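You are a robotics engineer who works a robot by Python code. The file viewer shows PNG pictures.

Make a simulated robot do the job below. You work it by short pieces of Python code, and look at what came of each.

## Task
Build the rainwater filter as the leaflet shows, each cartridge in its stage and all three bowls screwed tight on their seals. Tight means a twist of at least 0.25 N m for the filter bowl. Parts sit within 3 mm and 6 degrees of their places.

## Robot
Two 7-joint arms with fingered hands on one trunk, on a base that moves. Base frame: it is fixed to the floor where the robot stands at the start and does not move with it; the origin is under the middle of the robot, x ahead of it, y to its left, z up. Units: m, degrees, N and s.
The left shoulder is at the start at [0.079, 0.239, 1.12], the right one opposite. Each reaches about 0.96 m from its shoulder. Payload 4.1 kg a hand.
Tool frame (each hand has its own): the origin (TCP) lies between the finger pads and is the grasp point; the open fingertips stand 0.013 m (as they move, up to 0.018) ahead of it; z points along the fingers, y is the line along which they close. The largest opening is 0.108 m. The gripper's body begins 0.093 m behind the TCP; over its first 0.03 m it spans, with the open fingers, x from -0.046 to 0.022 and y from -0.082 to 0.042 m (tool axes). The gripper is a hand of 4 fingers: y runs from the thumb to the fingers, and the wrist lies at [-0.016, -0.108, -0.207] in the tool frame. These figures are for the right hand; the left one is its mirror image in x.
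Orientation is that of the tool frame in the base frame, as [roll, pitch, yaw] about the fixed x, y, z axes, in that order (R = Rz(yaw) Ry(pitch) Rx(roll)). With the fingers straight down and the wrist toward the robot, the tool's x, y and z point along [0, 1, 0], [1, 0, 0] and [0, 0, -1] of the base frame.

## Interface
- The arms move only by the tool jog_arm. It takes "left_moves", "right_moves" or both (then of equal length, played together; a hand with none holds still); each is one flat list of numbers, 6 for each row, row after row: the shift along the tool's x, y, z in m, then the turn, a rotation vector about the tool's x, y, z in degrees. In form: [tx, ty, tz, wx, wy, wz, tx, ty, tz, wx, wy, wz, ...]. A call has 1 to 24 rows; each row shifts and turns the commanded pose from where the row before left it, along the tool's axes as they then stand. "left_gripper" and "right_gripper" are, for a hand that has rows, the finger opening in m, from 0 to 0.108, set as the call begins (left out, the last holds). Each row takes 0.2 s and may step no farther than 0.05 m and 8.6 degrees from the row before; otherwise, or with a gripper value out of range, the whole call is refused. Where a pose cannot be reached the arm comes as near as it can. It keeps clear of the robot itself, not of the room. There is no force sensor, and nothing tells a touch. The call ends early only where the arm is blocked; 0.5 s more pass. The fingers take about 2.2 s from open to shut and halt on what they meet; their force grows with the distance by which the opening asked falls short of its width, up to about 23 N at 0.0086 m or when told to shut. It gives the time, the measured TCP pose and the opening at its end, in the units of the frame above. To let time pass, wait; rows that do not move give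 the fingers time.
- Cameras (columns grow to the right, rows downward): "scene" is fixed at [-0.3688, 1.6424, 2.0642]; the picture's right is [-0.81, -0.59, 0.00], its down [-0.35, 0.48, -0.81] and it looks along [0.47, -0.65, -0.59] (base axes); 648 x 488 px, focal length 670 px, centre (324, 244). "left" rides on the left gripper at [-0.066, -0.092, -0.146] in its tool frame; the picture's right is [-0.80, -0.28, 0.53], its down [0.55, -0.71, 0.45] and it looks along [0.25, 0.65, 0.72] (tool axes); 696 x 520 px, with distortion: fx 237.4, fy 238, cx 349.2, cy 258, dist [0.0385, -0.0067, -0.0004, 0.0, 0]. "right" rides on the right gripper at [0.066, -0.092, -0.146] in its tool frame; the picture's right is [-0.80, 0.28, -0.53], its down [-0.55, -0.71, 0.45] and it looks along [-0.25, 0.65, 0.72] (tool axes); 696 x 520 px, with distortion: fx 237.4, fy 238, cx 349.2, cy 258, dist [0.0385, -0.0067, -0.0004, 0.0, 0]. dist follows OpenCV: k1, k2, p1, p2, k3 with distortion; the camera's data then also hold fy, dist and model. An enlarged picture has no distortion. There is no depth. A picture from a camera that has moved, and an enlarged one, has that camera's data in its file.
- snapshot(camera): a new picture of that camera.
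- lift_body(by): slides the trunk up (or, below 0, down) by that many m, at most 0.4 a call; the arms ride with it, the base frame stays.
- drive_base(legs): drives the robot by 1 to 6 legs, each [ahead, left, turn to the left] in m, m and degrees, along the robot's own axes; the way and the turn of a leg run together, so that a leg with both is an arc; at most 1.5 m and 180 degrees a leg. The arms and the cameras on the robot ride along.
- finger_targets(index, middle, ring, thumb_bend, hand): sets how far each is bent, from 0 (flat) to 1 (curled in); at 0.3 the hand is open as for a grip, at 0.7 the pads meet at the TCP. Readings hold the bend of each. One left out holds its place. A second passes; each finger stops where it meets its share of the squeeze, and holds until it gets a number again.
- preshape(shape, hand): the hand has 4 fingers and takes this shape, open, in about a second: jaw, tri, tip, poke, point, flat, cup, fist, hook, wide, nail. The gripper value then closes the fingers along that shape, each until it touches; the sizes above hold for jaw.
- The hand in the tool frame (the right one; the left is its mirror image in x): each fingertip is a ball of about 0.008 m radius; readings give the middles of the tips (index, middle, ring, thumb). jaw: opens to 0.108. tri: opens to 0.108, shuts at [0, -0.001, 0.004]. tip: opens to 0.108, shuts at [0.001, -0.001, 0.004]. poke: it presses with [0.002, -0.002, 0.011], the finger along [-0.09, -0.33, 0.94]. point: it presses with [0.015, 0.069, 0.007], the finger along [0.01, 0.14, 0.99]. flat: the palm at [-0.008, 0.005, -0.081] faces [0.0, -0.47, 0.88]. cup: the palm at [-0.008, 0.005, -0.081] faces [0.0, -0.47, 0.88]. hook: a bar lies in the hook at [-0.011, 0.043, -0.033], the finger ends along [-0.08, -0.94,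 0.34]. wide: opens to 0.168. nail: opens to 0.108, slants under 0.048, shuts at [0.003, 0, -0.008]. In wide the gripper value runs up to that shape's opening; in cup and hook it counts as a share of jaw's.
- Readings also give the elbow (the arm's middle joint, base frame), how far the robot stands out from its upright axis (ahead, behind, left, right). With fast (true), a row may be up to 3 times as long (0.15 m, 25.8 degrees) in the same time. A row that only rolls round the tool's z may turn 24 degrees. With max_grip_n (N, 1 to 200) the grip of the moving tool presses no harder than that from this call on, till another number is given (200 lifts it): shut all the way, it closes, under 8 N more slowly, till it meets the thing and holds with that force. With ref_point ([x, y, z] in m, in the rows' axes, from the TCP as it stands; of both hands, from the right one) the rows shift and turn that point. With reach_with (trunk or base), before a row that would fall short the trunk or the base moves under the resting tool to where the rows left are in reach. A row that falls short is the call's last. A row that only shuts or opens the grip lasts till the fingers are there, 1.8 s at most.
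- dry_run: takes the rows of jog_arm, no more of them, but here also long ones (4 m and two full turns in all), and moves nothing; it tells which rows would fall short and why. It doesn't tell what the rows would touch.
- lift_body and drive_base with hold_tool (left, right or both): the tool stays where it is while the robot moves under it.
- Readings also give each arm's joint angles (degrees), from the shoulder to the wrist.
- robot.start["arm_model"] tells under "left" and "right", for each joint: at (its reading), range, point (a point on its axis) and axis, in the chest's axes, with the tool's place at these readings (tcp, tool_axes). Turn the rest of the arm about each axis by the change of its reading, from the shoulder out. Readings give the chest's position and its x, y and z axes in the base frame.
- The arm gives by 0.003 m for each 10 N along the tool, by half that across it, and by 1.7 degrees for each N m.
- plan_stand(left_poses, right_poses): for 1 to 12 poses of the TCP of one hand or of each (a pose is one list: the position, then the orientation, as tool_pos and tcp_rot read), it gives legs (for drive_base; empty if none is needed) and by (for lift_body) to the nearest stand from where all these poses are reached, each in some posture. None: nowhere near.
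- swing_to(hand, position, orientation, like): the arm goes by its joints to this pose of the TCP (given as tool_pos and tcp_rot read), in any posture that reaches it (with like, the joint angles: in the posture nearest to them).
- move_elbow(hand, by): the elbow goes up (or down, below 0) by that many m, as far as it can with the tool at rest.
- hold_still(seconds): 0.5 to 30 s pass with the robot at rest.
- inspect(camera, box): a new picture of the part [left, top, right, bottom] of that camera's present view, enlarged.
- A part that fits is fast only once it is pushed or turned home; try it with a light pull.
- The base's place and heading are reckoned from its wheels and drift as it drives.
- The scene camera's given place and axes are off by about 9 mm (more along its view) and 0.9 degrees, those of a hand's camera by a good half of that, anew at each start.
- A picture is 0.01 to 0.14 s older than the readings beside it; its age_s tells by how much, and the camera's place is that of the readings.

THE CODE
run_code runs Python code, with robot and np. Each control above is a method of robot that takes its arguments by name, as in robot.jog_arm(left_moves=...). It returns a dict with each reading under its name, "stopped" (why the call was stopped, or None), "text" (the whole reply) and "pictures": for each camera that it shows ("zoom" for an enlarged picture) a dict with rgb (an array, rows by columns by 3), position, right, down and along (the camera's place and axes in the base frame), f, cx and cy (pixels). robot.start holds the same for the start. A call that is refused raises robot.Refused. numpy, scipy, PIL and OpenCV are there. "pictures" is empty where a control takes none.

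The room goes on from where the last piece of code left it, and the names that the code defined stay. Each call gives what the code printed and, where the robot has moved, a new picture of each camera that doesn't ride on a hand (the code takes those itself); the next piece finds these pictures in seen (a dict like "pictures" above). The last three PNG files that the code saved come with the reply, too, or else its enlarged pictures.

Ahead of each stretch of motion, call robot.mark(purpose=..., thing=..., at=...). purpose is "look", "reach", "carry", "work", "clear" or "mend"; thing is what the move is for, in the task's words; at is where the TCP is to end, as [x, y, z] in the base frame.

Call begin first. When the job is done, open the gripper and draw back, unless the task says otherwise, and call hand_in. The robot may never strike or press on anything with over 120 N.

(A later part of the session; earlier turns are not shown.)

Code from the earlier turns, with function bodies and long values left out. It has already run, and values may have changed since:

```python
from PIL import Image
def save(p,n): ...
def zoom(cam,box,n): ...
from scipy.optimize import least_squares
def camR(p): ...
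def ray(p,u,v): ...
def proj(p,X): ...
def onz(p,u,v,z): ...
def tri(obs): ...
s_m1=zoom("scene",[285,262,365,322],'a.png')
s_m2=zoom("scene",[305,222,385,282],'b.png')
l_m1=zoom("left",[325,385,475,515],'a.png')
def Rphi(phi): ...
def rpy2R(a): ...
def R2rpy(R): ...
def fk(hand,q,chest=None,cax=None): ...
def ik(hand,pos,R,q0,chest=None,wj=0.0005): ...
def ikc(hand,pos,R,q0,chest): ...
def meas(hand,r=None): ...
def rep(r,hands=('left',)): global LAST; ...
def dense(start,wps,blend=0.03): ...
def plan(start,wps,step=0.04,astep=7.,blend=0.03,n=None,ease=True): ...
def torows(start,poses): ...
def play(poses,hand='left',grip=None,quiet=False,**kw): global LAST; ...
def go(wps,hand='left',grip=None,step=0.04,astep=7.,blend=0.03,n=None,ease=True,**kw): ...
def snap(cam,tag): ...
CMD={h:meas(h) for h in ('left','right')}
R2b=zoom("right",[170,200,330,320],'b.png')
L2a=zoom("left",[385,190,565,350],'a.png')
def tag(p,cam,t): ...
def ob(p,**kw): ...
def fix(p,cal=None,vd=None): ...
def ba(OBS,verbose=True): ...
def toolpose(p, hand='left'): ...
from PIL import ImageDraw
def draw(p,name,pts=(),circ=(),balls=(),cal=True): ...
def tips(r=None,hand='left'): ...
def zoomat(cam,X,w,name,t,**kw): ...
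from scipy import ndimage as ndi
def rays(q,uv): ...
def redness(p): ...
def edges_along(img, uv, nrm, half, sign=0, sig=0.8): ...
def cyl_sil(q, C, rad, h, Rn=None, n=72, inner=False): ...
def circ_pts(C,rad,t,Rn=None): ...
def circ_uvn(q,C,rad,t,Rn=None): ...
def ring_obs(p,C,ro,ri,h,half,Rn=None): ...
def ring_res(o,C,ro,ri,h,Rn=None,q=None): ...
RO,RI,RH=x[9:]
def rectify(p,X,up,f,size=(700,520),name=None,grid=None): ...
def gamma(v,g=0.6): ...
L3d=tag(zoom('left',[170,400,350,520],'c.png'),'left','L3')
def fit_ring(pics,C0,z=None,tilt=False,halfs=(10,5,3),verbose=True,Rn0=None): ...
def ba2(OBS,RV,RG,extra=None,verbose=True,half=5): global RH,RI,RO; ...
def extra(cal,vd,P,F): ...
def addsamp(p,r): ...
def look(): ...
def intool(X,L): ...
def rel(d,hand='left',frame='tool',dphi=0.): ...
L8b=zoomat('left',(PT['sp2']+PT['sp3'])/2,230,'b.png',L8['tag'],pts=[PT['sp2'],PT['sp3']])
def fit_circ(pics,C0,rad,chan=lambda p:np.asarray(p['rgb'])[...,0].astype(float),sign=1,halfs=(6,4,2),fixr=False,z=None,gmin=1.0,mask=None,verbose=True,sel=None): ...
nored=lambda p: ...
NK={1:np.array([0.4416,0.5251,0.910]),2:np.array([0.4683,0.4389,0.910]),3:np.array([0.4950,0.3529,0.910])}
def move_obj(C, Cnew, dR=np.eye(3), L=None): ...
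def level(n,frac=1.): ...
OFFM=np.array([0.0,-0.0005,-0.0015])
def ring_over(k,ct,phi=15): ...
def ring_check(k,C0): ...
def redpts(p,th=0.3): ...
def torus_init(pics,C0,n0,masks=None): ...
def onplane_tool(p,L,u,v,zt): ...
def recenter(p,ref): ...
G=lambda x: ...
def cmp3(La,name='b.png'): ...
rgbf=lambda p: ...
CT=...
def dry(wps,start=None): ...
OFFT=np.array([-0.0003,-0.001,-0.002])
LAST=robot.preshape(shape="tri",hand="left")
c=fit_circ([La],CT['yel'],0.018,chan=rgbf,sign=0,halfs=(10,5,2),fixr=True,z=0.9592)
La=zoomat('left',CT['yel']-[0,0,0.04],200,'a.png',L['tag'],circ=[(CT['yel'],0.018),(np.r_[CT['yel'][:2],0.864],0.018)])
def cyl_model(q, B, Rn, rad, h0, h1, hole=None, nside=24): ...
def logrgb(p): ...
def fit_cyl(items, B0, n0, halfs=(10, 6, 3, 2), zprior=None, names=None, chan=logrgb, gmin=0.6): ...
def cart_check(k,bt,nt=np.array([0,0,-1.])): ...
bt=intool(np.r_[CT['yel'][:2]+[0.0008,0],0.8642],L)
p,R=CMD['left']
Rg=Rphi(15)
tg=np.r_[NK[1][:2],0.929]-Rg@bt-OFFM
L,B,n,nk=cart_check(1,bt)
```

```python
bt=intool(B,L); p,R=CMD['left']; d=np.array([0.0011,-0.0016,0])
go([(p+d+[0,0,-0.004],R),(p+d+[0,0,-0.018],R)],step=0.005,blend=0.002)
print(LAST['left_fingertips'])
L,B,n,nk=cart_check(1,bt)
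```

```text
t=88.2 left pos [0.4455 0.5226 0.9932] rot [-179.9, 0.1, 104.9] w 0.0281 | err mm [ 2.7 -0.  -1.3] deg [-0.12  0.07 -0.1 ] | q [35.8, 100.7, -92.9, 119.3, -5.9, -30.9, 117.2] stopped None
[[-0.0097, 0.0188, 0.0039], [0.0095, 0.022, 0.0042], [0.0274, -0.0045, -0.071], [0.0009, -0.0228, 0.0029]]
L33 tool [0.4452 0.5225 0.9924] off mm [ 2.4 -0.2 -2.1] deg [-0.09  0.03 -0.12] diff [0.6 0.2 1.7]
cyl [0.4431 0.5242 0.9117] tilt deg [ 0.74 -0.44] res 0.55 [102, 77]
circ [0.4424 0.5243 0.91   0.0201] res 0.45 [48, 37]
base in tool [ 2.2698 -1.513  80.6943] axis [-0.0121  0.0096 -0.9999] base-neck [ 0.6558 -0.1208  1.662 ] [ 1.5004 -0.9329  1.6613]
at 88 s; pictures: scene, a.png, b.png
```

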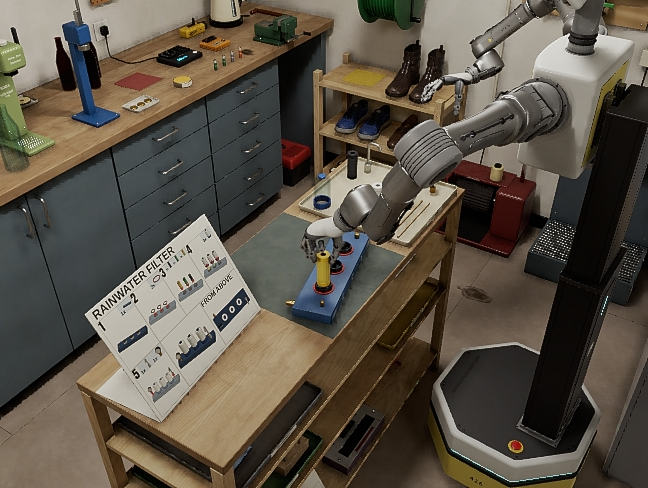

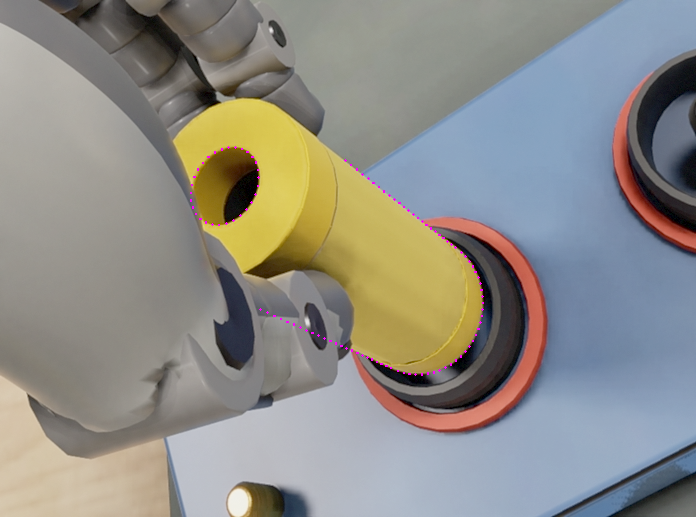

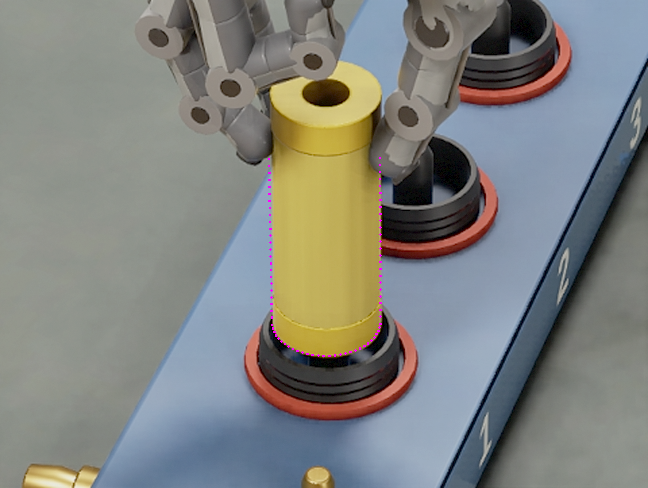

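```python
robot.mark(purpose="work",thing="yellow cartridge, press home",at=[0.442,0.524,0.973])
go([rel([-0.0012,0.0006,-0.0225],frame='base')],step=0.005)
print(LAST['left_fingertips'])
L,B,n,nk=cart_check(1,bt)
```

```text
t=90.1 left pos [0.4424 0.5225 0.9741] rot [179.7, -0.1, 104.8] w 0.0286 | err mm [ 0.8 -0.7  2.1] deg [ 0.17 -0.26 -0.2 ] | q [33.3, 98.4, -91.9, 116.8, -9.3, -30.9, 120.0] stopped None
[[-0.0101, 0.0178, 0.0044], [0.0091, 0.0213, 0.0035], [0.0274, -0.0045, -0.071], [0.0008, -0.0227, 0.0019]]
L34 tool [0.4429 0.5228 0.9739] off mm [ 1.3 -0.5  1.9] deg [ 0.11 -0.23 -0.21] diff [-1.  -0.5  0.5]
cyl [0.4402 0.523  0.8919] tilt deg [1.82 1.41] res 0.86 [87, 73]
circ [0.4418 0.5249 0.91   0.0201] res 0.25 [29, 24]
base in tool [ 0.8425 -2.8497 81.9896] axis [ 0.0165  0.0413 -0.999 ] base-neck [ -1.5127  -1.8878 -18.1409] [ -1.3532  -2.1042 -18.1407]
at 90 s; pictures: scene, a.png, b.png
```

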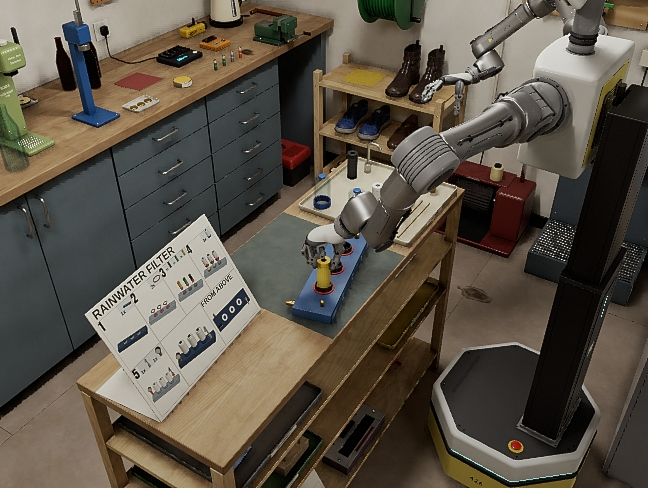

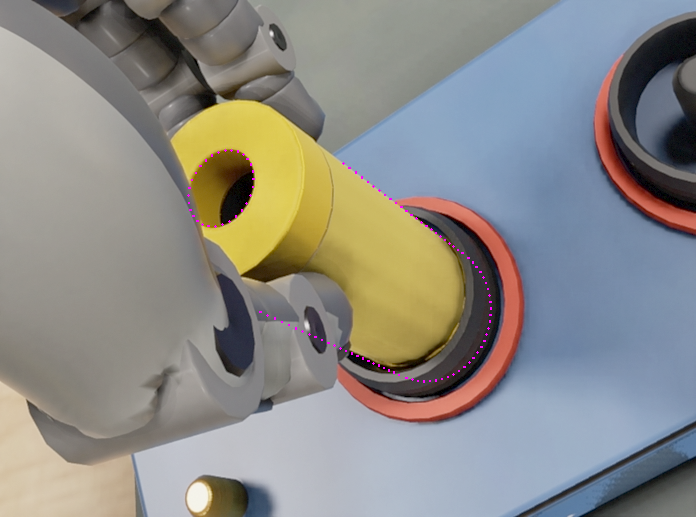

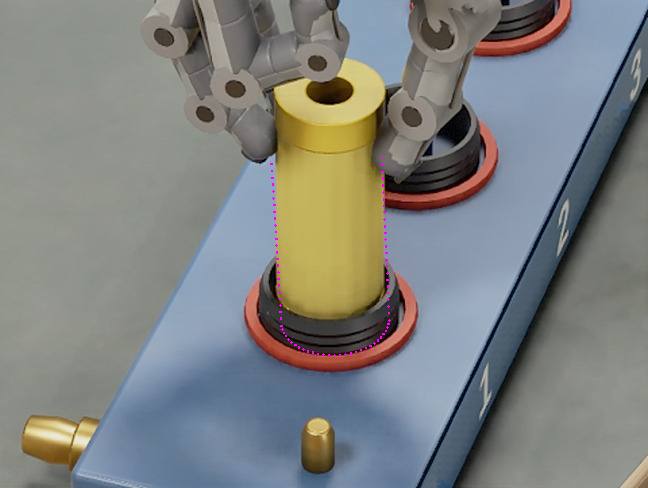

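```python
def cart_top(k,names=('a.png','b.png'),z0=0.893):
    L=look(); B0=np.r_[NK[k][:2],z0]
    La=zoomat('left',B0+[0,0,0.05],190,'a.png',L['tag']); Sa=zoomat('scene',B0+[0,0,0.06],80,'b.png','s')
    B,n=fit_cyl([(La,0.018,0.03,0.07,[(0.0077,0.095)]),(Sa,0.018,0.03,0.07,[(0.0077,0.095),(0.018,0.095)])],B0,[0,0,1.],names=names)
    c=fit_circ([Sa],B+n*0.095,0.0077,chan=logrgb,sign=0,fixr=True,z=0.988,verbose=False); uv=proj(fix(Sa),c[:3])[0]
    print('top in tool',intool(B+n*0.095,L)*1000,'scene row',round((uv[1]-Sa['cy'])/Sa['f']*1750,2),'mm')
    return L,B,n
cart_top(1)
go([rel([0,0,0.0058],frame='base')],step=0.004,n=2)
cart_top(1);
```

```text
L35 tool [0.4429 0.5228 0.9739] off mm [ 1.3 -0.5  1.9] deg [ 0.11 -0.23 -0.21] diff [-0.9 -0.5  0.5]
cyl [0.4412 0.524  0.8939] tilt deg [0.41 0.04] res 0.53 [66, 99]
top in tool [  1.5411  -0.5265 -15.0612] scene row 41.87 mm
t=91.2 left pos [0.4434 0.5235 0.9759] rot [179.8, 0.0, 104.8] w 0.0264 | err mm [ 1.8  0.3 -1.9] deg [ 0.05 -0.19 -0.2 ] | q [33.5, 98.7, -91.9, 117.1, -8.7, -30.7, 119.5] stopped None
L36 tool [0.4439 0.5233 0.976 ] off mm [ 2.3  0.  -1.8] deg [-0.04 -0.14 -0.19] diff [-1.1  0.5 -0.2]
cyl [0.4417 0.5241 0.8938] tilt deg [0.5 0. ] res 0.49 [49, 102]
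top in tool [  1.1635  -1.0703 -12.7408] scene row 41.7 mm
at 91 s; pictures: scene, a.png, b.png
```

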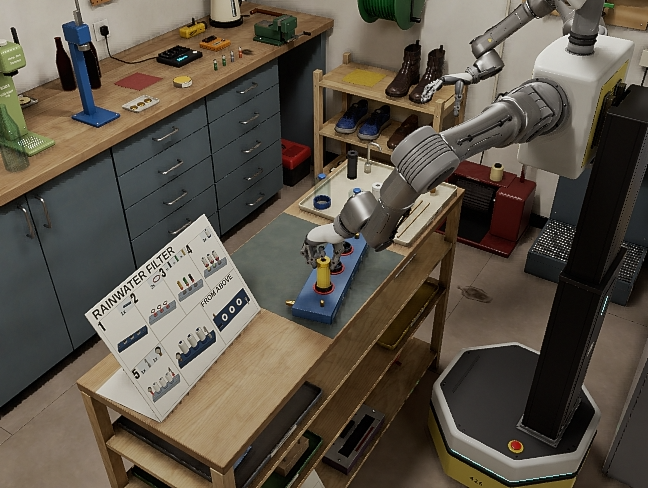

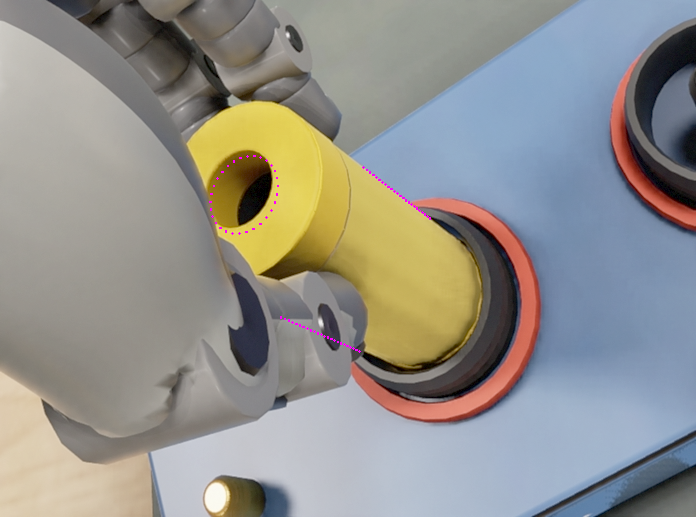

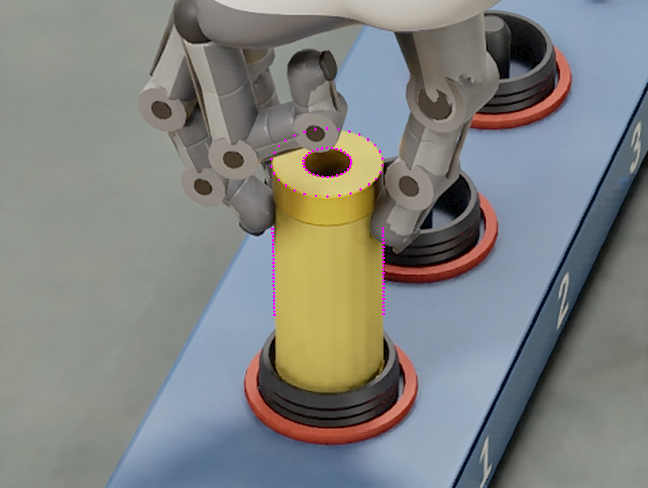

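```python
go([rel([-0.0005,0,0.0025],frame='base')],step=0.004,n=1)
cart_top(1);
```

```text
t=92.1 left pos [0.4432 0.5234 0.9775] rot [179.8, 0.0, 104.9] w 0.0268 | err mm [ 2.1  0.2 -2.8] deg [ 0.05 -0.19 -0.1 ] | q [33.6, 99.1, -91.9, 117.5, -8.5, -30.8, 119.3] stopped None
L37 tool [0.4429 0.5237 0.9777] off mm [ 1.8  0.5 -2.6] deg [-0.03 -0.14 -0.11] diff [ 0.5 -0.7 -0.4]
cyl [0.4405 0.5248 0.8962] tilt deg [ 0.55 -0.2 ] res 0.51 [59, 103]
top in tool [  1.0713  -1.2243 -13.4946] scene row 40.35 mm
at 92 s; pictures: scene, a.png, b.png
```

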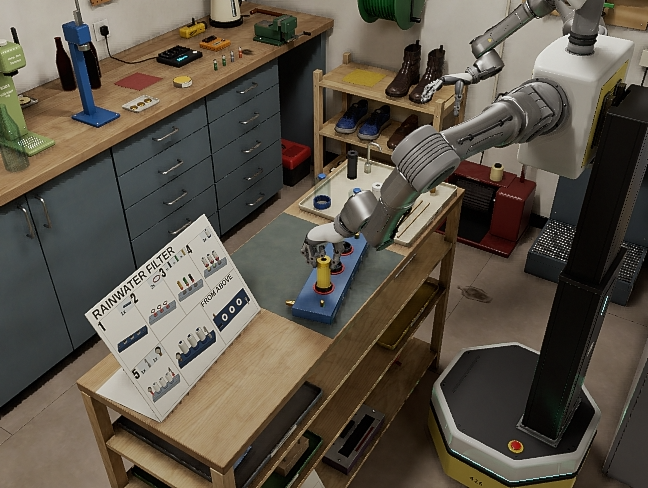

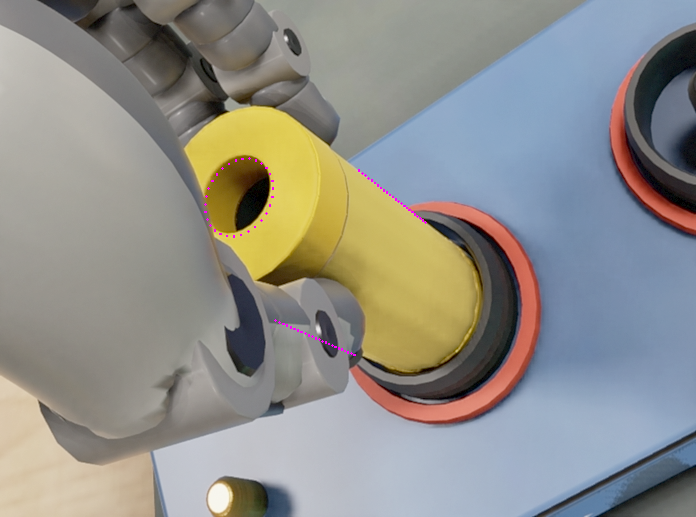

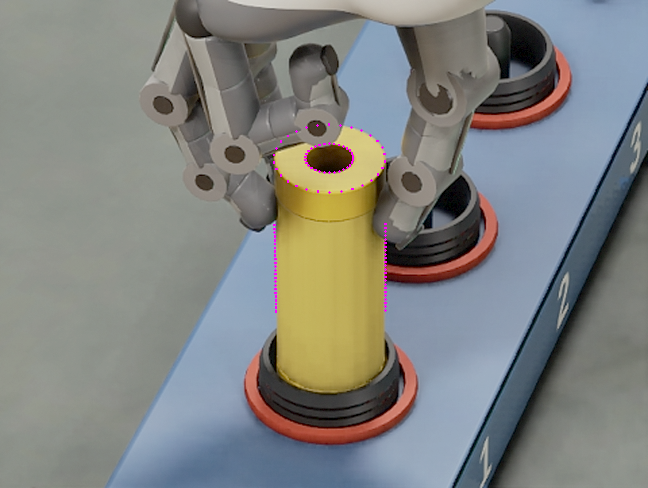

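```python
def sel_far(q,C,rad,t):
    e=np.c_[np.cos(t),np.sin(t)]; v=q['position'][:2]-C[:2]; v/=np.linalg.norm(v); return (e@v<-0.5)&(e@v>-0.93)
blu=lambda p:np.asarray(p['rgb'])[...,2].astype(float)
for pic,k in ((L8b,2),(L8b,3),(l_m1,1),(s_m1,1),(s_m2,3),(s_m2,2)):
    q=fix(pic); top=fit_circ([pic],NK[k],0.0201,mask=nored,fixr=True,z=0.910,verbose=False)[:3]
    best=[]
    t=np.linspace(0,2*np.pi,180); t=t[sel_far(q,top,0.0201,t)]
    zs=np.arange(0.889,0.899,0.0001); im=blu(pic)
    prof=[ndi.map_coordinates(im,(proj(q,circ_pts(np.r_[top[:2],z],0.0201,t))-.5)[:,::-1].T,order=1).mean() for z in zs]
    g=np.gradient(prof); print(k,pic['cam'],round(zs[g.argmin()],4))
Bh,_=fit_cyl([(R2b,0.018,0,0.08,[(0.018,0.095)]),(L2a,0.018,0,0.08,[(0.018,0.095)]),(L3d,0.018,0,0.08,[(0.0077,0.095)])],np.r_[CT['yel'][:2],0.8642],[0,0,1.],halfs=(4,2),names=['a.png',None,'b.png'])
```

```text
2 left 0.8923
3 left 0.8933
1 left 0.8915
1 scene 0.8896
3 scene 0.8897
2 scene 0.8892
cyl [0.6495 0.1886 0.8644] tilt deg [ 0.01 -0.09] res 0.41 [108, 108, 88]
at 92 s; pictures: a.png, b.png
```

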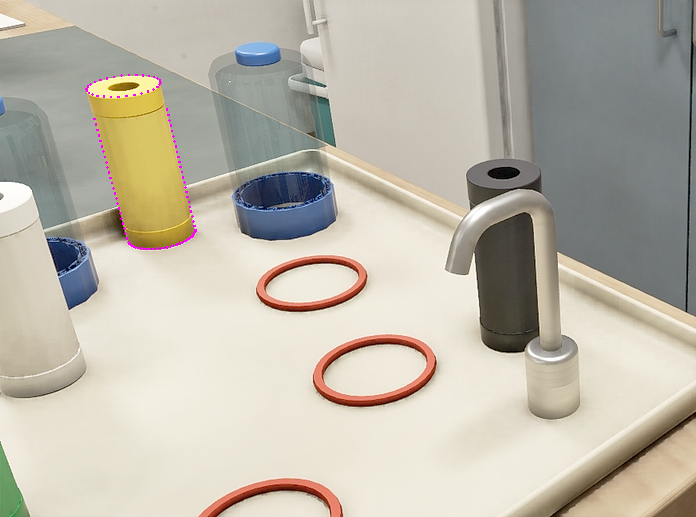

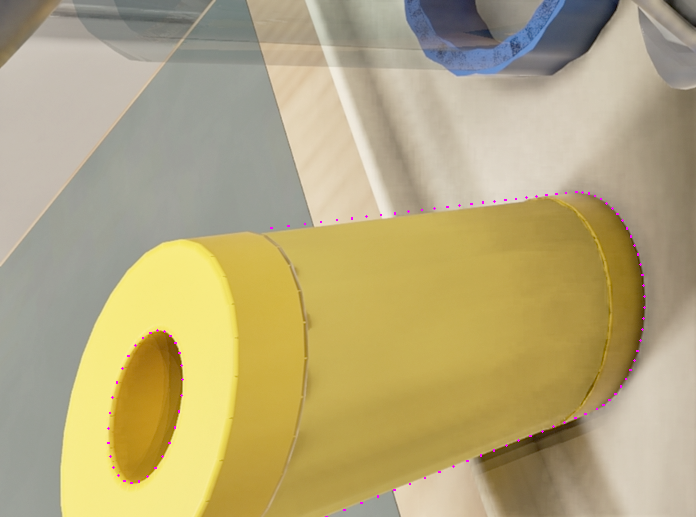

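```python
go([rel([0,0,-0.0115],frame='base')],step=0.005)
cart_top(1);
```

```text
t=93.4 left pos [0.4443 0.523  0.9738] rot [179.6, 0.0, 104.8] w 0.0277 | err mm [ 3.2 -0.2  5. ] deg [ 0.1  -0.39 -0.2 ] | q [33.0, 98.2, -91.5, 116.5, -9.2, -30.9, 119.8] stopped None
L38 tool [0.4438 0.5229 0.9731] off mm [ 2.7 -0.3  4.3] deg [ 0.07 -0.32 -0.19] diff [1.  0.2 1.4]
cyl [0.4413 0.5234 0.8937] tilt deg [0.08 0.34] res 0.47 [56, 97]
top in tool [  1.6614  -1.9101 -15.625 ] scene row 42.1 mm
at 93 s; pictures: scene, a.png, b.png
```

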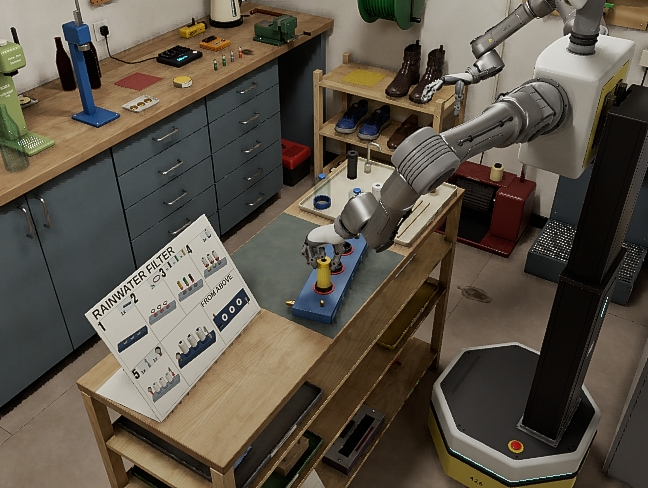

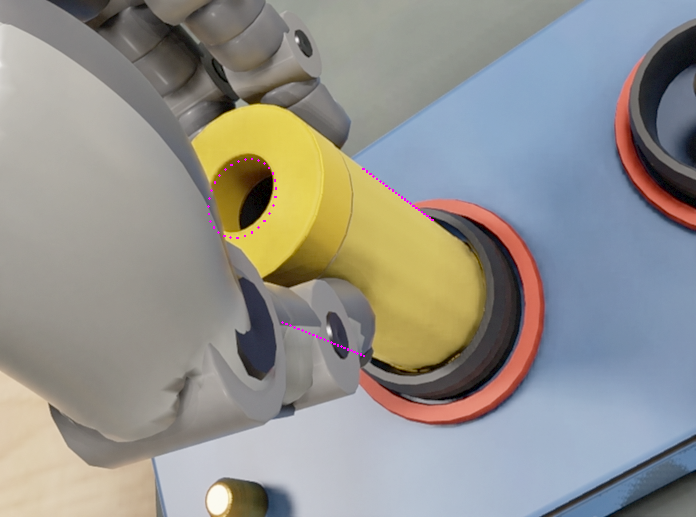

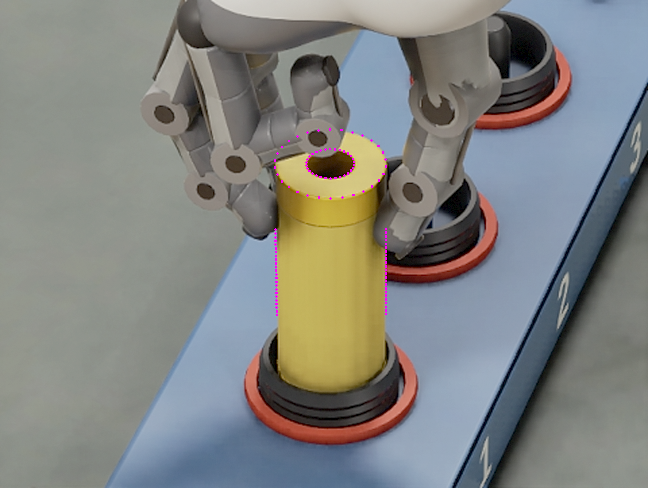

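```python
def release(up,grip):
    go([rel([0,0,up],frame='base')],n=2,quiet=True); go([rel([0,0,0.0001],frame='base')],n=1,grip=grip,quiet=True)
def grab_cart(name,phi,via):
    Rg=Rphi(phi); tg=np.r_[CT[name][:2],0.946]-Rg@np.array([0.0005,0.0012,0])-OFFT
    p,R=CMD['left']
    go([(np.r_[p[:2],via],R),(np.r_[tg[:2],via],Rg),(tg,Rg)],blend=[0.02,0.04])
    L=look(); La=zoomat('left',CT[name]-[0,0,0.04],190,'a.png',L['tag'])
    B,n=fit_cyl([(La,0.018,0,0.07,[(0.0077,0.095)])],np.r_[CT[name][:2],0.8642],[0,0,1.],zprior=0.8642,names=['a.png'])
    c=intool(B+n*0.08,L); print('in tool',c*1000,intool(np.r_[CT[name][:2],0.9442],L)*1000)
    return L,B,n,c
robot.mark(purpose="clear",thing="yellow cartridge",at=[0.442,0.524,1.03])
release(0.007,0.052)
robot.mark(purpose="reach",thing="green cartridge",at=[0.4957,-0.0129,0.946])
L,B,n,c=grab_cart('green',-15,1.035)
Sa=zoomat('scene',NK[1]+[0,0,0.04],100,'b.png','s')
fit_cyl([(Sa,0.018,0.03,0.07,[(0.0077,0.095),(0.018,0.095)])],np.r_[NK[1][:2],0.894],[0,0,1.],zprior=0.894,names=['b.png'])
```

```text
t=100.9 left pos [ 0.4952 -0.0122  0.9451] rot [-179.9, -0.3, 75.0] w 0.0523 | err mm [ 0.5 -0.1 -2.9] deg [0.32 0.02 0.  ] | q [57.6, 32.5, -97.9, 118.7, 12.2, -78.6, 99.7] stopped None
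L39 tool [ 0.4943 -0.0122  0.9449] off mm [-0.4 -0.1 -3.1] deg [ 0.31  0.06 -0.03] diff [ 1.9 -0.1  0.5]
cyl [ 0.4973 -0.013   0.8613] tilt deg [0.63 0.26] res 0.25 [105]
in tool [0.5015 3.8595 3.5477] [-0.3359  1.5664  0.6576]
cyl [0.4415 0.5243 0.8939] tilt deg [-0.13  0.28] res 0.36 [108]
at 101 s; pictures: scene, a.png, b.png
```

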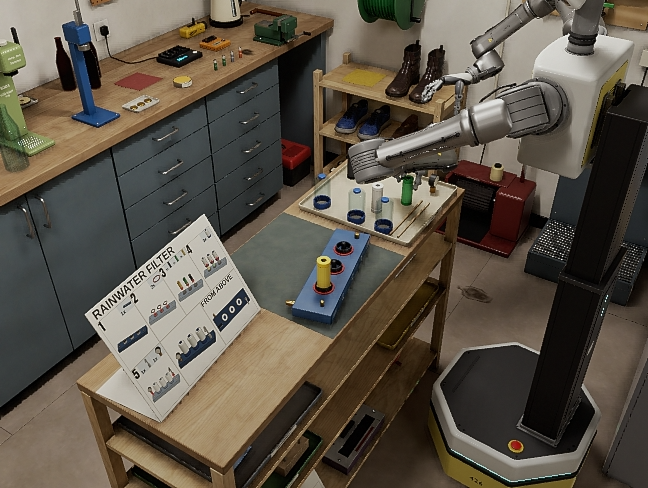

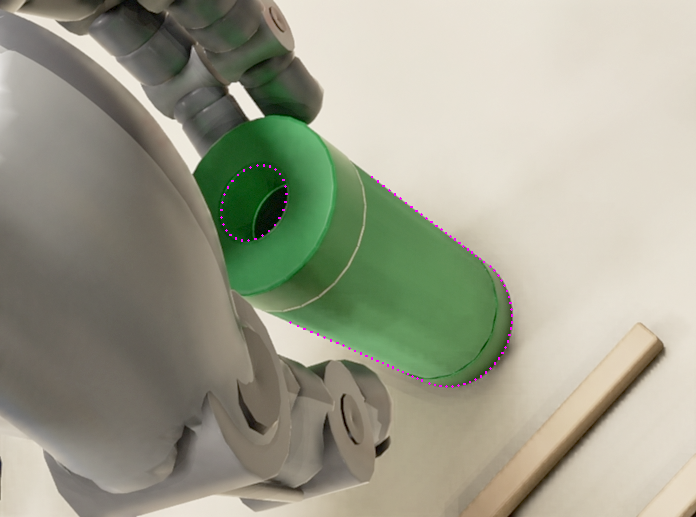

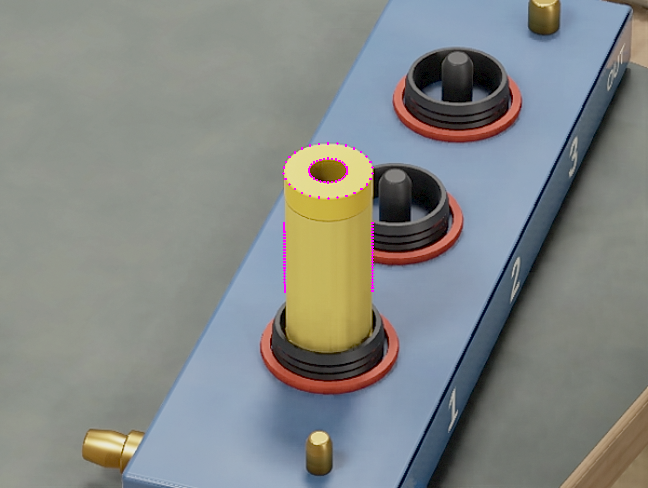

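```python
go([rel([-0.0005,0.0004,0])],n=1,grip=0.0,max_grip_n=18); print(LAST['left_fingertips'])
L=look()
robot.mark(purpose="carry",thing="green cartridge",at=[0.4683,0.4389,0.975])
bt=np.array([0.001,-0.0003,L['tool'][0][2]-0.8642]); OFFM=np.array([0.001,0.0005,-0.002])
def cart_over(k,bt,via=1.085,phi=15):
    p,R=CMD['left']; Rg=Rphi(phi); tg=np.r_[NK[k][:2],0.929]-Rg@bt-OFFM
    go([(np.r_[p[:2],via],R),(np.r_[tg[:2],via],Rg),(tg,Rg)],blend=[0.03,0.04])
    return cart_check(k,bt)
L,B,n,nk=cart_over(2,bt)
```

```text
t=102.4 left pos [ 0.4939 -0.0133  0.9452] rot [-179.9, -0.3, 75.0] w 0.0301 | err mm [-1.1 -0.6 -2.8] deg [0.32 0.02 0.  ] | q [57.6, 32.4, -97.8, 118.7, 12.3, -78.7, 99.7] stopped None
[[-0.009, 0.0221, 0.0048], [0.0089, 0.0222, 0.0038], [0.0279, -0.0082, -0.0606], [0.002, -0.0258, 0.0032]]
L40 tool [ 0.4943 -0.0126  0.9452] off mm [-0.7  0.  -2.8] deg [0.33 0.05 0.03] diff [-0.7 -1.4 -0. ]
t=107.6 left pos [0.4703 0.4388 1.0086] rot [179.8, -0.3, 104.8] w 0.026 | err mm [ 2.5  1.3 -3.4] deg [ 0.34 -0.12 -0.2 ] | q [-9.3, 47.6, -6.7, 130.4, 20.4, -78.0, 45.3] stopped None
L41 tool [0.4703 0.4385 1.009 ] off mm [ 2.4  1.  -3. ] deg [ 0.36 -0.12 -0.2 ] diff [ 0.1  0.7 -0.8]
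cyl [0.4681 0.4371 0.9319] tilt deg [-0.34  0.1 ] res 0.67 [42, 65]
circ [0.4687 0.4396 0.91   0.0201] res 0.48 [51, 34]
base in tool [-1.2184 -2.7157 77.0832] axis [ 0.0087 -0.0016 -1.    ] base-neck [-0.5462 -2.507  21.9114] [-0.1746 -1.8281 21.9119]
at 108 s; pictures: scene, a.png, b.png
```

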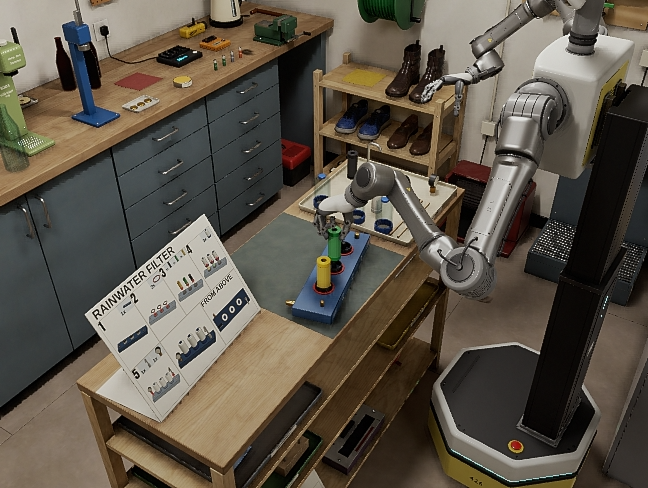

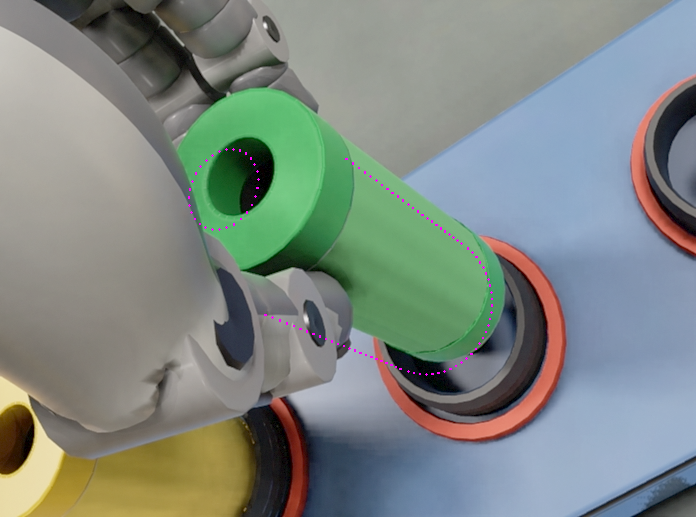

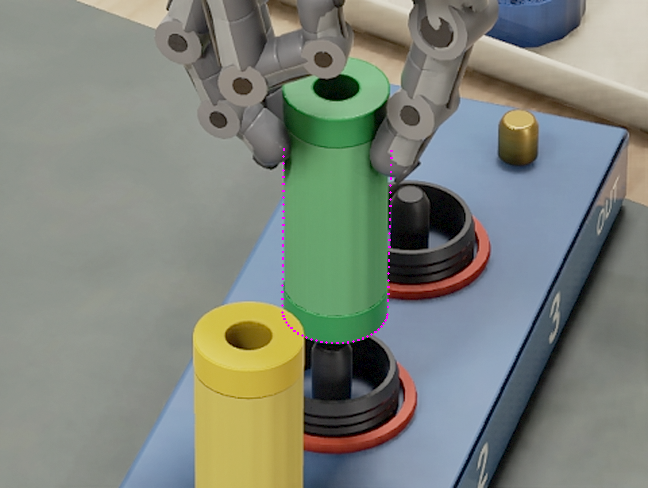

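```python
def cart_check(k,bt,nt=np.array([0,0,-1.]),L=None,h=0.095):
    L=L or look(); P,R=L['tool']; B0=P+R@bt
    La=zoomat('left',B0+[0,0,0.04],190,'a.png',L['tag']); Sa=zoomat('scene',B0+[0,0,0.03],80,'b.png','s')
    items=[(La,0.0178,0,0.07,[(0.0077,h)]),(Sa,0.0178,0,0.07,[(0.0077,h)])]
    best=None
    for dx in (-0.005,0,0.005):
      for dy in (-0.004,0,0.004):
        import io,contextlib
        with contextlib.redirect_stdout(io.StringIO()): B,n=fit_cyl(items,B0+R@[dx,dy,0],R@nt,halfs=(12,8,4,2))
        sc=0
        for it in items:
            uv,nr=cyl_model(fix(it[0]),B,level(n).T,*it[1:]); e,ok,g=edges_along(logrgb(it[0]),uv,nr,2); sc+=np.minimum(g*ok,3).sum()
        if best is None or sc>best[0]: best=(sc,B,n)
    B,n=fit_cyl(items,best[1],best[2],halfs=(3,2),names=['a.png','b.png'])
    nk=fit_circ([La,Sa],NK[k],0.0201,mask=nored,fixr=True,z=0.910)[:3]
    print('base in tool',intool(B,L)*1000,'axis',R.T@n,'base-neck',(B-nk)*1000,(B-NK[k])*1000)
    return L,B,n,nk
print(LAST['left_fingertips'])
L,B,n,nk=cart_check(2,np.array([-0.003,0.001,0.081]),L=L)
```

```text
[[-0.0091, 0.021, 0.005], [0.0096, 0.0179, 0.0039], [0.0266, -0.0035, -0.0714], [0.0007, -0.0217, 0.003]]
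cyl [0.4708 0.4336 0.9287] tilt deg [-0.34  0.96] res 0.52 [102, 95]
circ [0.4687 0.4396 0.91   0.0201] res 0.29 [48, 35]
base in tool [-5.2244 -1.0438 80.3282] axis [ 0.0232  0.0022 -0.9997] base-neck [ 2.1038 -5.9148 18.6507] [ 2.472  -5.254  18.6512]
at 108 s; pictures: a.png, b.png
```

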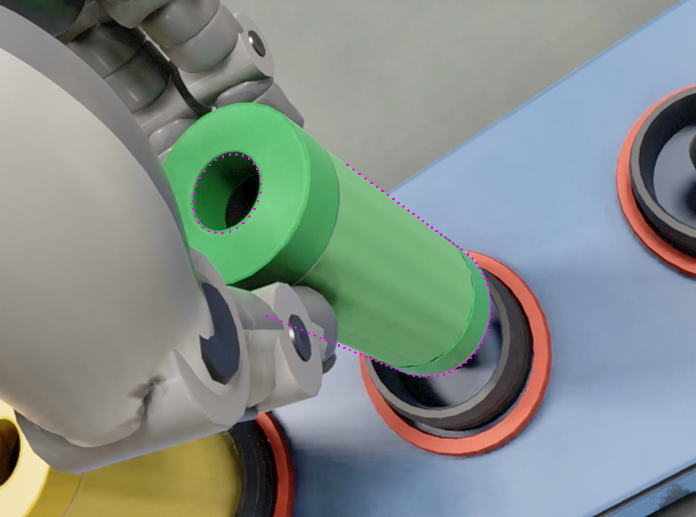

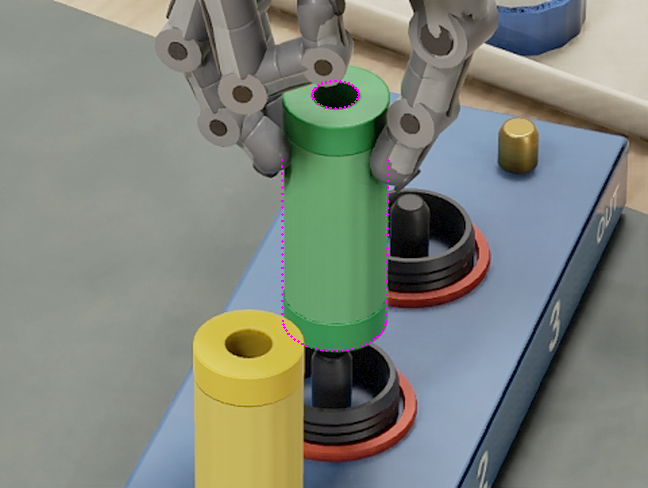

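```python
bt=intool(B,L); nt=L['tool'][1].T@n; tgt=(nk+NK[2])/2
w1=move_obj(B,np.r_[tgt[:2],0.925],level(n),L); w2=(w1[0]+[0,0,-0.011],w1[1])
go([w1,w2],step=0.005,blend=0.002)
print(LAST['left_fingertips'])
L,B,n,nk=cart_check(2,bt,nt)
```

```text
t=109.1 left pos [0.4683 0.4413 0.9959] rot [-179.9, -1.0, 104.8] w 0.0262 | err mm [ 2.3 -0.4 -1.5] deg [-0.02  0.02 -0.2 ] | q [-10.1, 47.0, -7.5, 129.1, 19.0, -76.6, 44.7] stopped None
[[-0.0091, 0.021, 0.005], [0.0096, 0.0179, 0.0039], [0.0266, -0.0035, -0.0714], [0.0007, -0.0217, 0.003]]
L42 tool [0.4678 0.441  0.9953] off mm [ 1.8 -0.8 -2.2] deg [-0.04  0.02 -0.16] diff [1.  0.7 1.3]
cyl [0.4666 0.4373 0.9143] tilt deg [1.15 0.3 ] res 0.78 [97, 86]
circ [0.4696 0.4386 0.91   0.0201] res 0.24 [55, 11]
base in tool [-4.6572 -1.9551 80.8912] axis [ 0.0171  0.0188 -0.9997] base-neck [-2.9781 -1.3417  4.318 ] [-1.7172 -1.6483  4.3184]
at 109 s; pictures: scene, a.png, b.png
```

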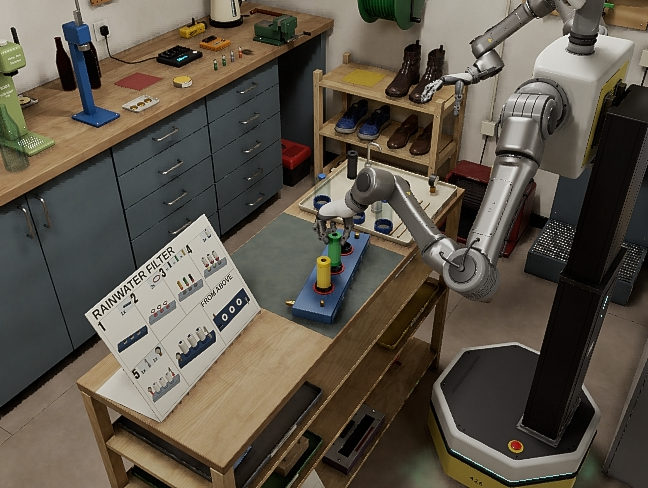

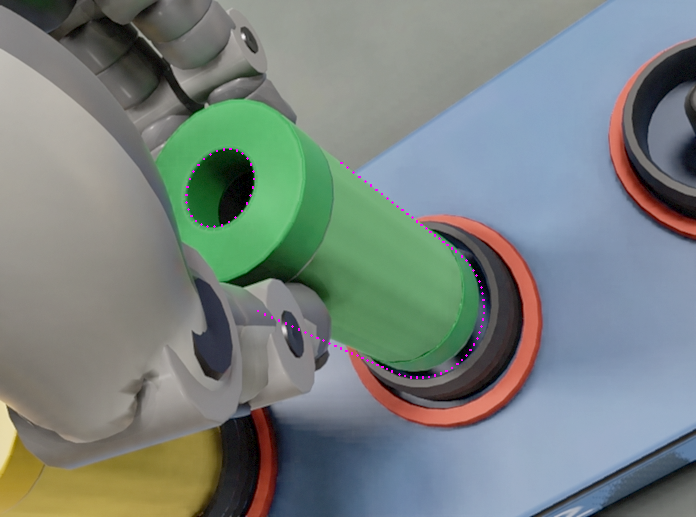

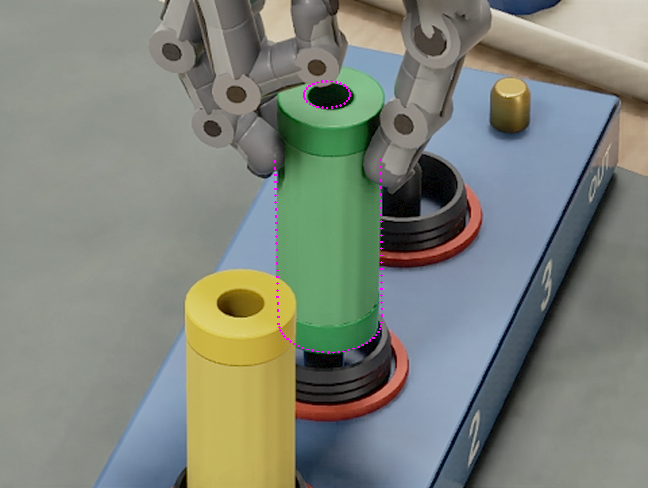

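```python
robot.mark(purpose="work",thing="green cartridge, press home",at=[0.468,0.441,0.974])
go([rel([0.0,0.0008,-0.0255],frame='base')],step=0.005)
cart_top(2);
```

```text
t=111.0 left pos [0.4676 0.442  0.9743] rot [179.8, -1.2, 104.9] w 0.0266 | err mm [ 1.6 -0.5  2.4] deg [ 0.25 -0.22 -0.1 ] | q [-10.9, 45.4, -8.7, 126.3, 16.7, -73.3, 44.0] stopped None
L43 tool [0.4678 0.4425 0.9743] off mm [ 1.8 -0.   2.4] deg [ 0.18 -0.24 -0.15] diff [-0.4 -1.1  0. ]
cyl [0.468  0.4388 0.8939] tilt deg [-0.35 -0.02] res 0.34 [52, 92]
top in tool [ -3.2521  -1.327  -14.6732] scene row -7.63 mm
at 111 s; pictures: scene, a.png, b.png
```

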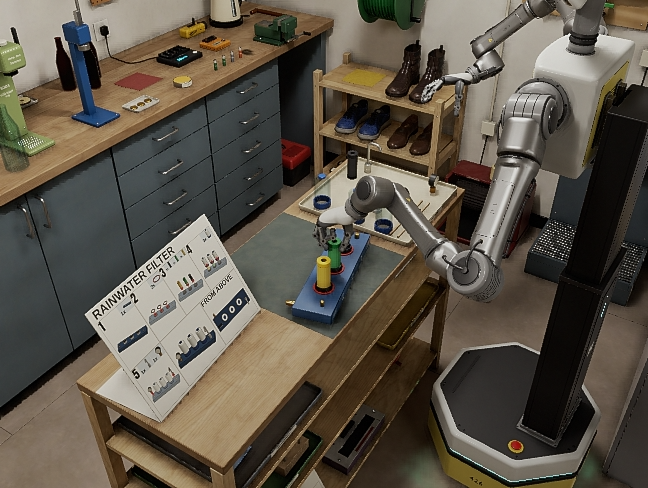

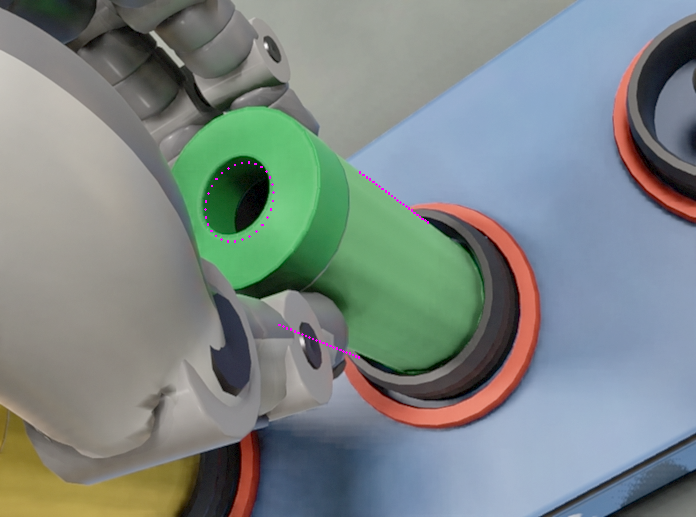

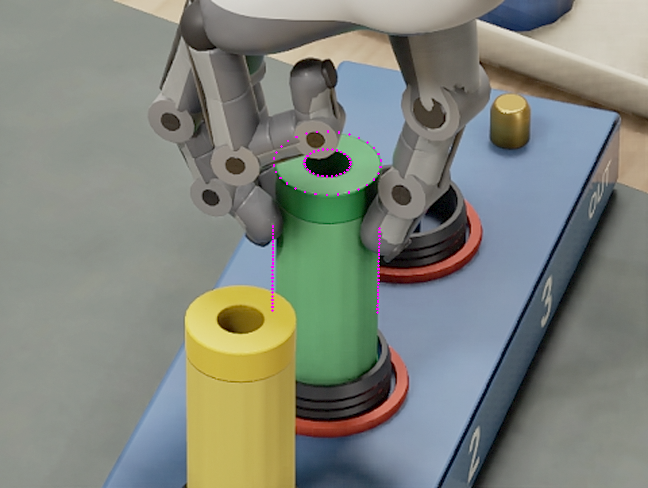

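```python
robot.mark(purpose="clear",thing="green cartridge",at=[0.468,0.442,1.03])
release(0.005,0.052)
robot.mark(purpose="reach",thing="black cartridge",at=[0.7326,-0.0458,0.946])
Rg=Rphi(-15); tg=np.r_[CT['black'][:2],0.946]-Rg@np.array([0.0015,0.0012,0])-OFFT
p,R=CMD['left']
go([(np.r_[p[:2],1.035],R),(np.r_[tg[:2],1.035],Rg),(tg,Rg)],blend=[0.02,0.04]); print(LAST['left_fingertips'])
L=look(); La=zoomat('left',CT['black']-[0,0,0.04],190,'a.png',L['tag'])
c=fit_circ([La],CT['black'],0.0077,chan=logrgb,sign=0,halfs=(10,5,2),fixr=True,z=0.9592,gmin=0.3); print(intool(c[:3],L)*1000,intool(CT['black'],L)*1000)
draw(La,'a.png',circ=[(c[:3],0.0077),(c[:3],0.018),(np.r_[c[:2],0.8642],0.018)])
```

```text
t=117.7 left pos [ 0.7316 -0.0498  0.9441] rot [180.0, 0.0, 74.9] w 0.0523 | err mm [ 0.2 -3.9 -3.9] deg [-0.  -0.  -0.1] | q [47.3, 7.7, -51.5, 69.0, 15.7, -63.9, 46.3] stopped None
[[-0.0087, 0.034, 0.0039], [0.0087, 0.0338, 0.0034], [0.0271, -0.0086, -0.0597], [0.0029, -0.0338, 0.0025]]
L44 tool [ 0.7312 -0.0489  0.9446] off mm [-0.1 -3.  -3.4] deg [ 0.04  0.01 -0.09] diff [ 0.7 -1.8 -0.9]
circ [ 0.7329 -0.0458  0.9592  0.008 ] res 0.38 [89]
[  3.4836   0.8284 -14.6482] [  3.3721   0.4989 -14.6482]
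at 118 s; pictures: scene, a.png
```

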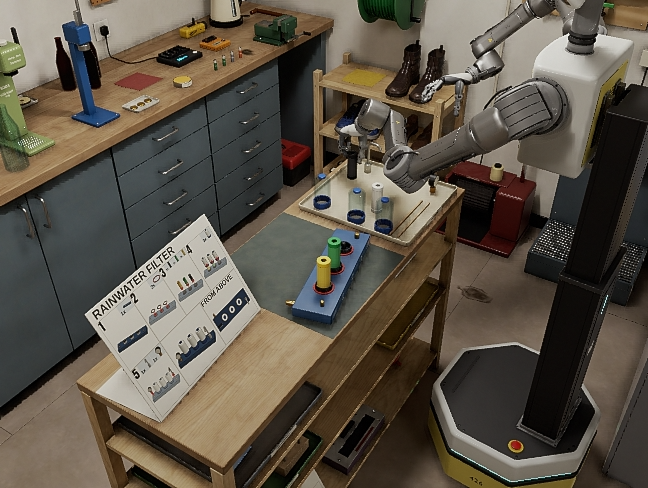

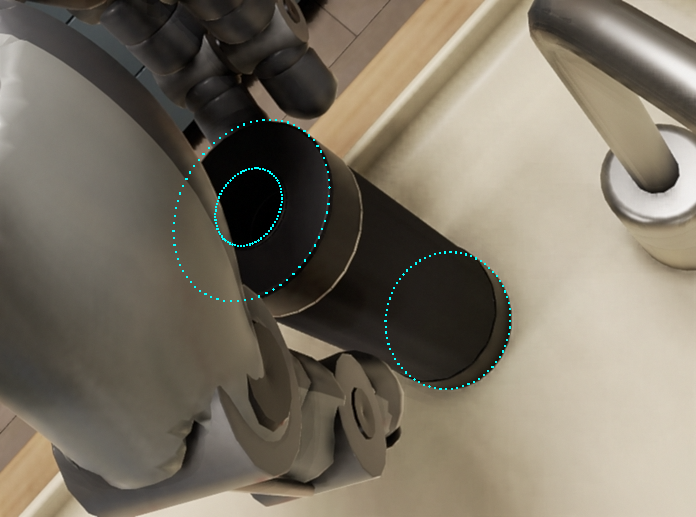

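```python
go([rel([0.0012,-0.0002,0])],n=1,grip=0.0,max_grip_n=12); print(LAST['left_fingertips'])
L=look(); La=zoomat('left',CT['black']-[0,0,0.04],190,'c.png',L['tag'])
c=fit_circ([La],CT['black'],0.0077,chan=logrgb,sign=0,halfs=(10,5,2),fixr=True,z=0.9592,gmin=0.3); ct=intool(c[:3],L); print(ct*1000)
draw(La,'c.png',circ=[(c[:3],0.0077),(c[:3],0.018),(np.r_[c[:2],0.8642],0.018)])
robot.mark(purpose="carry",thing="black cartridge",at=[0.495,0.3529,0.975])
bt=ct+[0,0,0.095]
L,B,n,nk=cart_over(3,bt,via=1.095)
print(LAST['left_fingertips'])
```

```text
t=119.1 left pos [ 0.7312 -0.0462  0.945 ] rot [-179.9, -0.1, 74.9] w 0.0283 | err mm [-0.3 -1.5 -3. ] deg [ 0.12  0.07 -0.1 ] | q [47.1, 8.0, -51.4, 69.4, 15.8, -64.1, 46.1] stopped None
[[-0.0095, 0.0172, 0.0045], [0.0093, 0.0197, 0.0044], [0.027, -0.0076, -0.0607], [0.0016, -0.026, 0.0029]]
L45 tool [ 0.7316 -0.0459  0.9447] off mm [ 0.1 -1.2 -3.3] deg [ 0.1   0.07 -0.07] diff [-0.8 -0.6  0.6]
circ [ 0.7324 -0.0455  0.9592  0.0077] res 0.96 [73]
[  0.6264   0.6553 -14.4877]
t=124.2 left pos [0.492  0.3526 1.0104] rot [180.0, -0.1, 105.0] w 0.0261 | err mm [-1.5  1.  -1.1] deg [ 0.1   0.03 -0.  ] | q [0.9, 47.1, -22.6, 132.7, 13.1, -85.8, 57.5] stopped None
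L46 tool [0.4924 0.3518 1.0103] off mm [-1.1  0.1 -1.3] deg [ 0.06 -0.01 -0.14] diff [-0.8  1.7  0.3]
cyl [0.4902 0.3494 0.9299] tilt deg [-0.86  2.77] res 0.55 [88, 102]
circ [0.4954 0.3539 0.91   0.0201] res 0.24 [44, 14]
base in tool [-1.8223 -2.7389 80.324 ] axis [ 0.0516 -0.0016 -0.9987] base-neck [-5.2202 -4.492  19.9274] [-4.7771 -3.5176 19.9277]
[[-0.0101, 0.0168, 0.0038], [0.0093, 0.0197, 0.0044], [0.0273, -0.0041, -0.0703], [0.0025, -0.0255, 0.0026]]
at 124 s; pictures: scene, c.png, a.png, b.png
```

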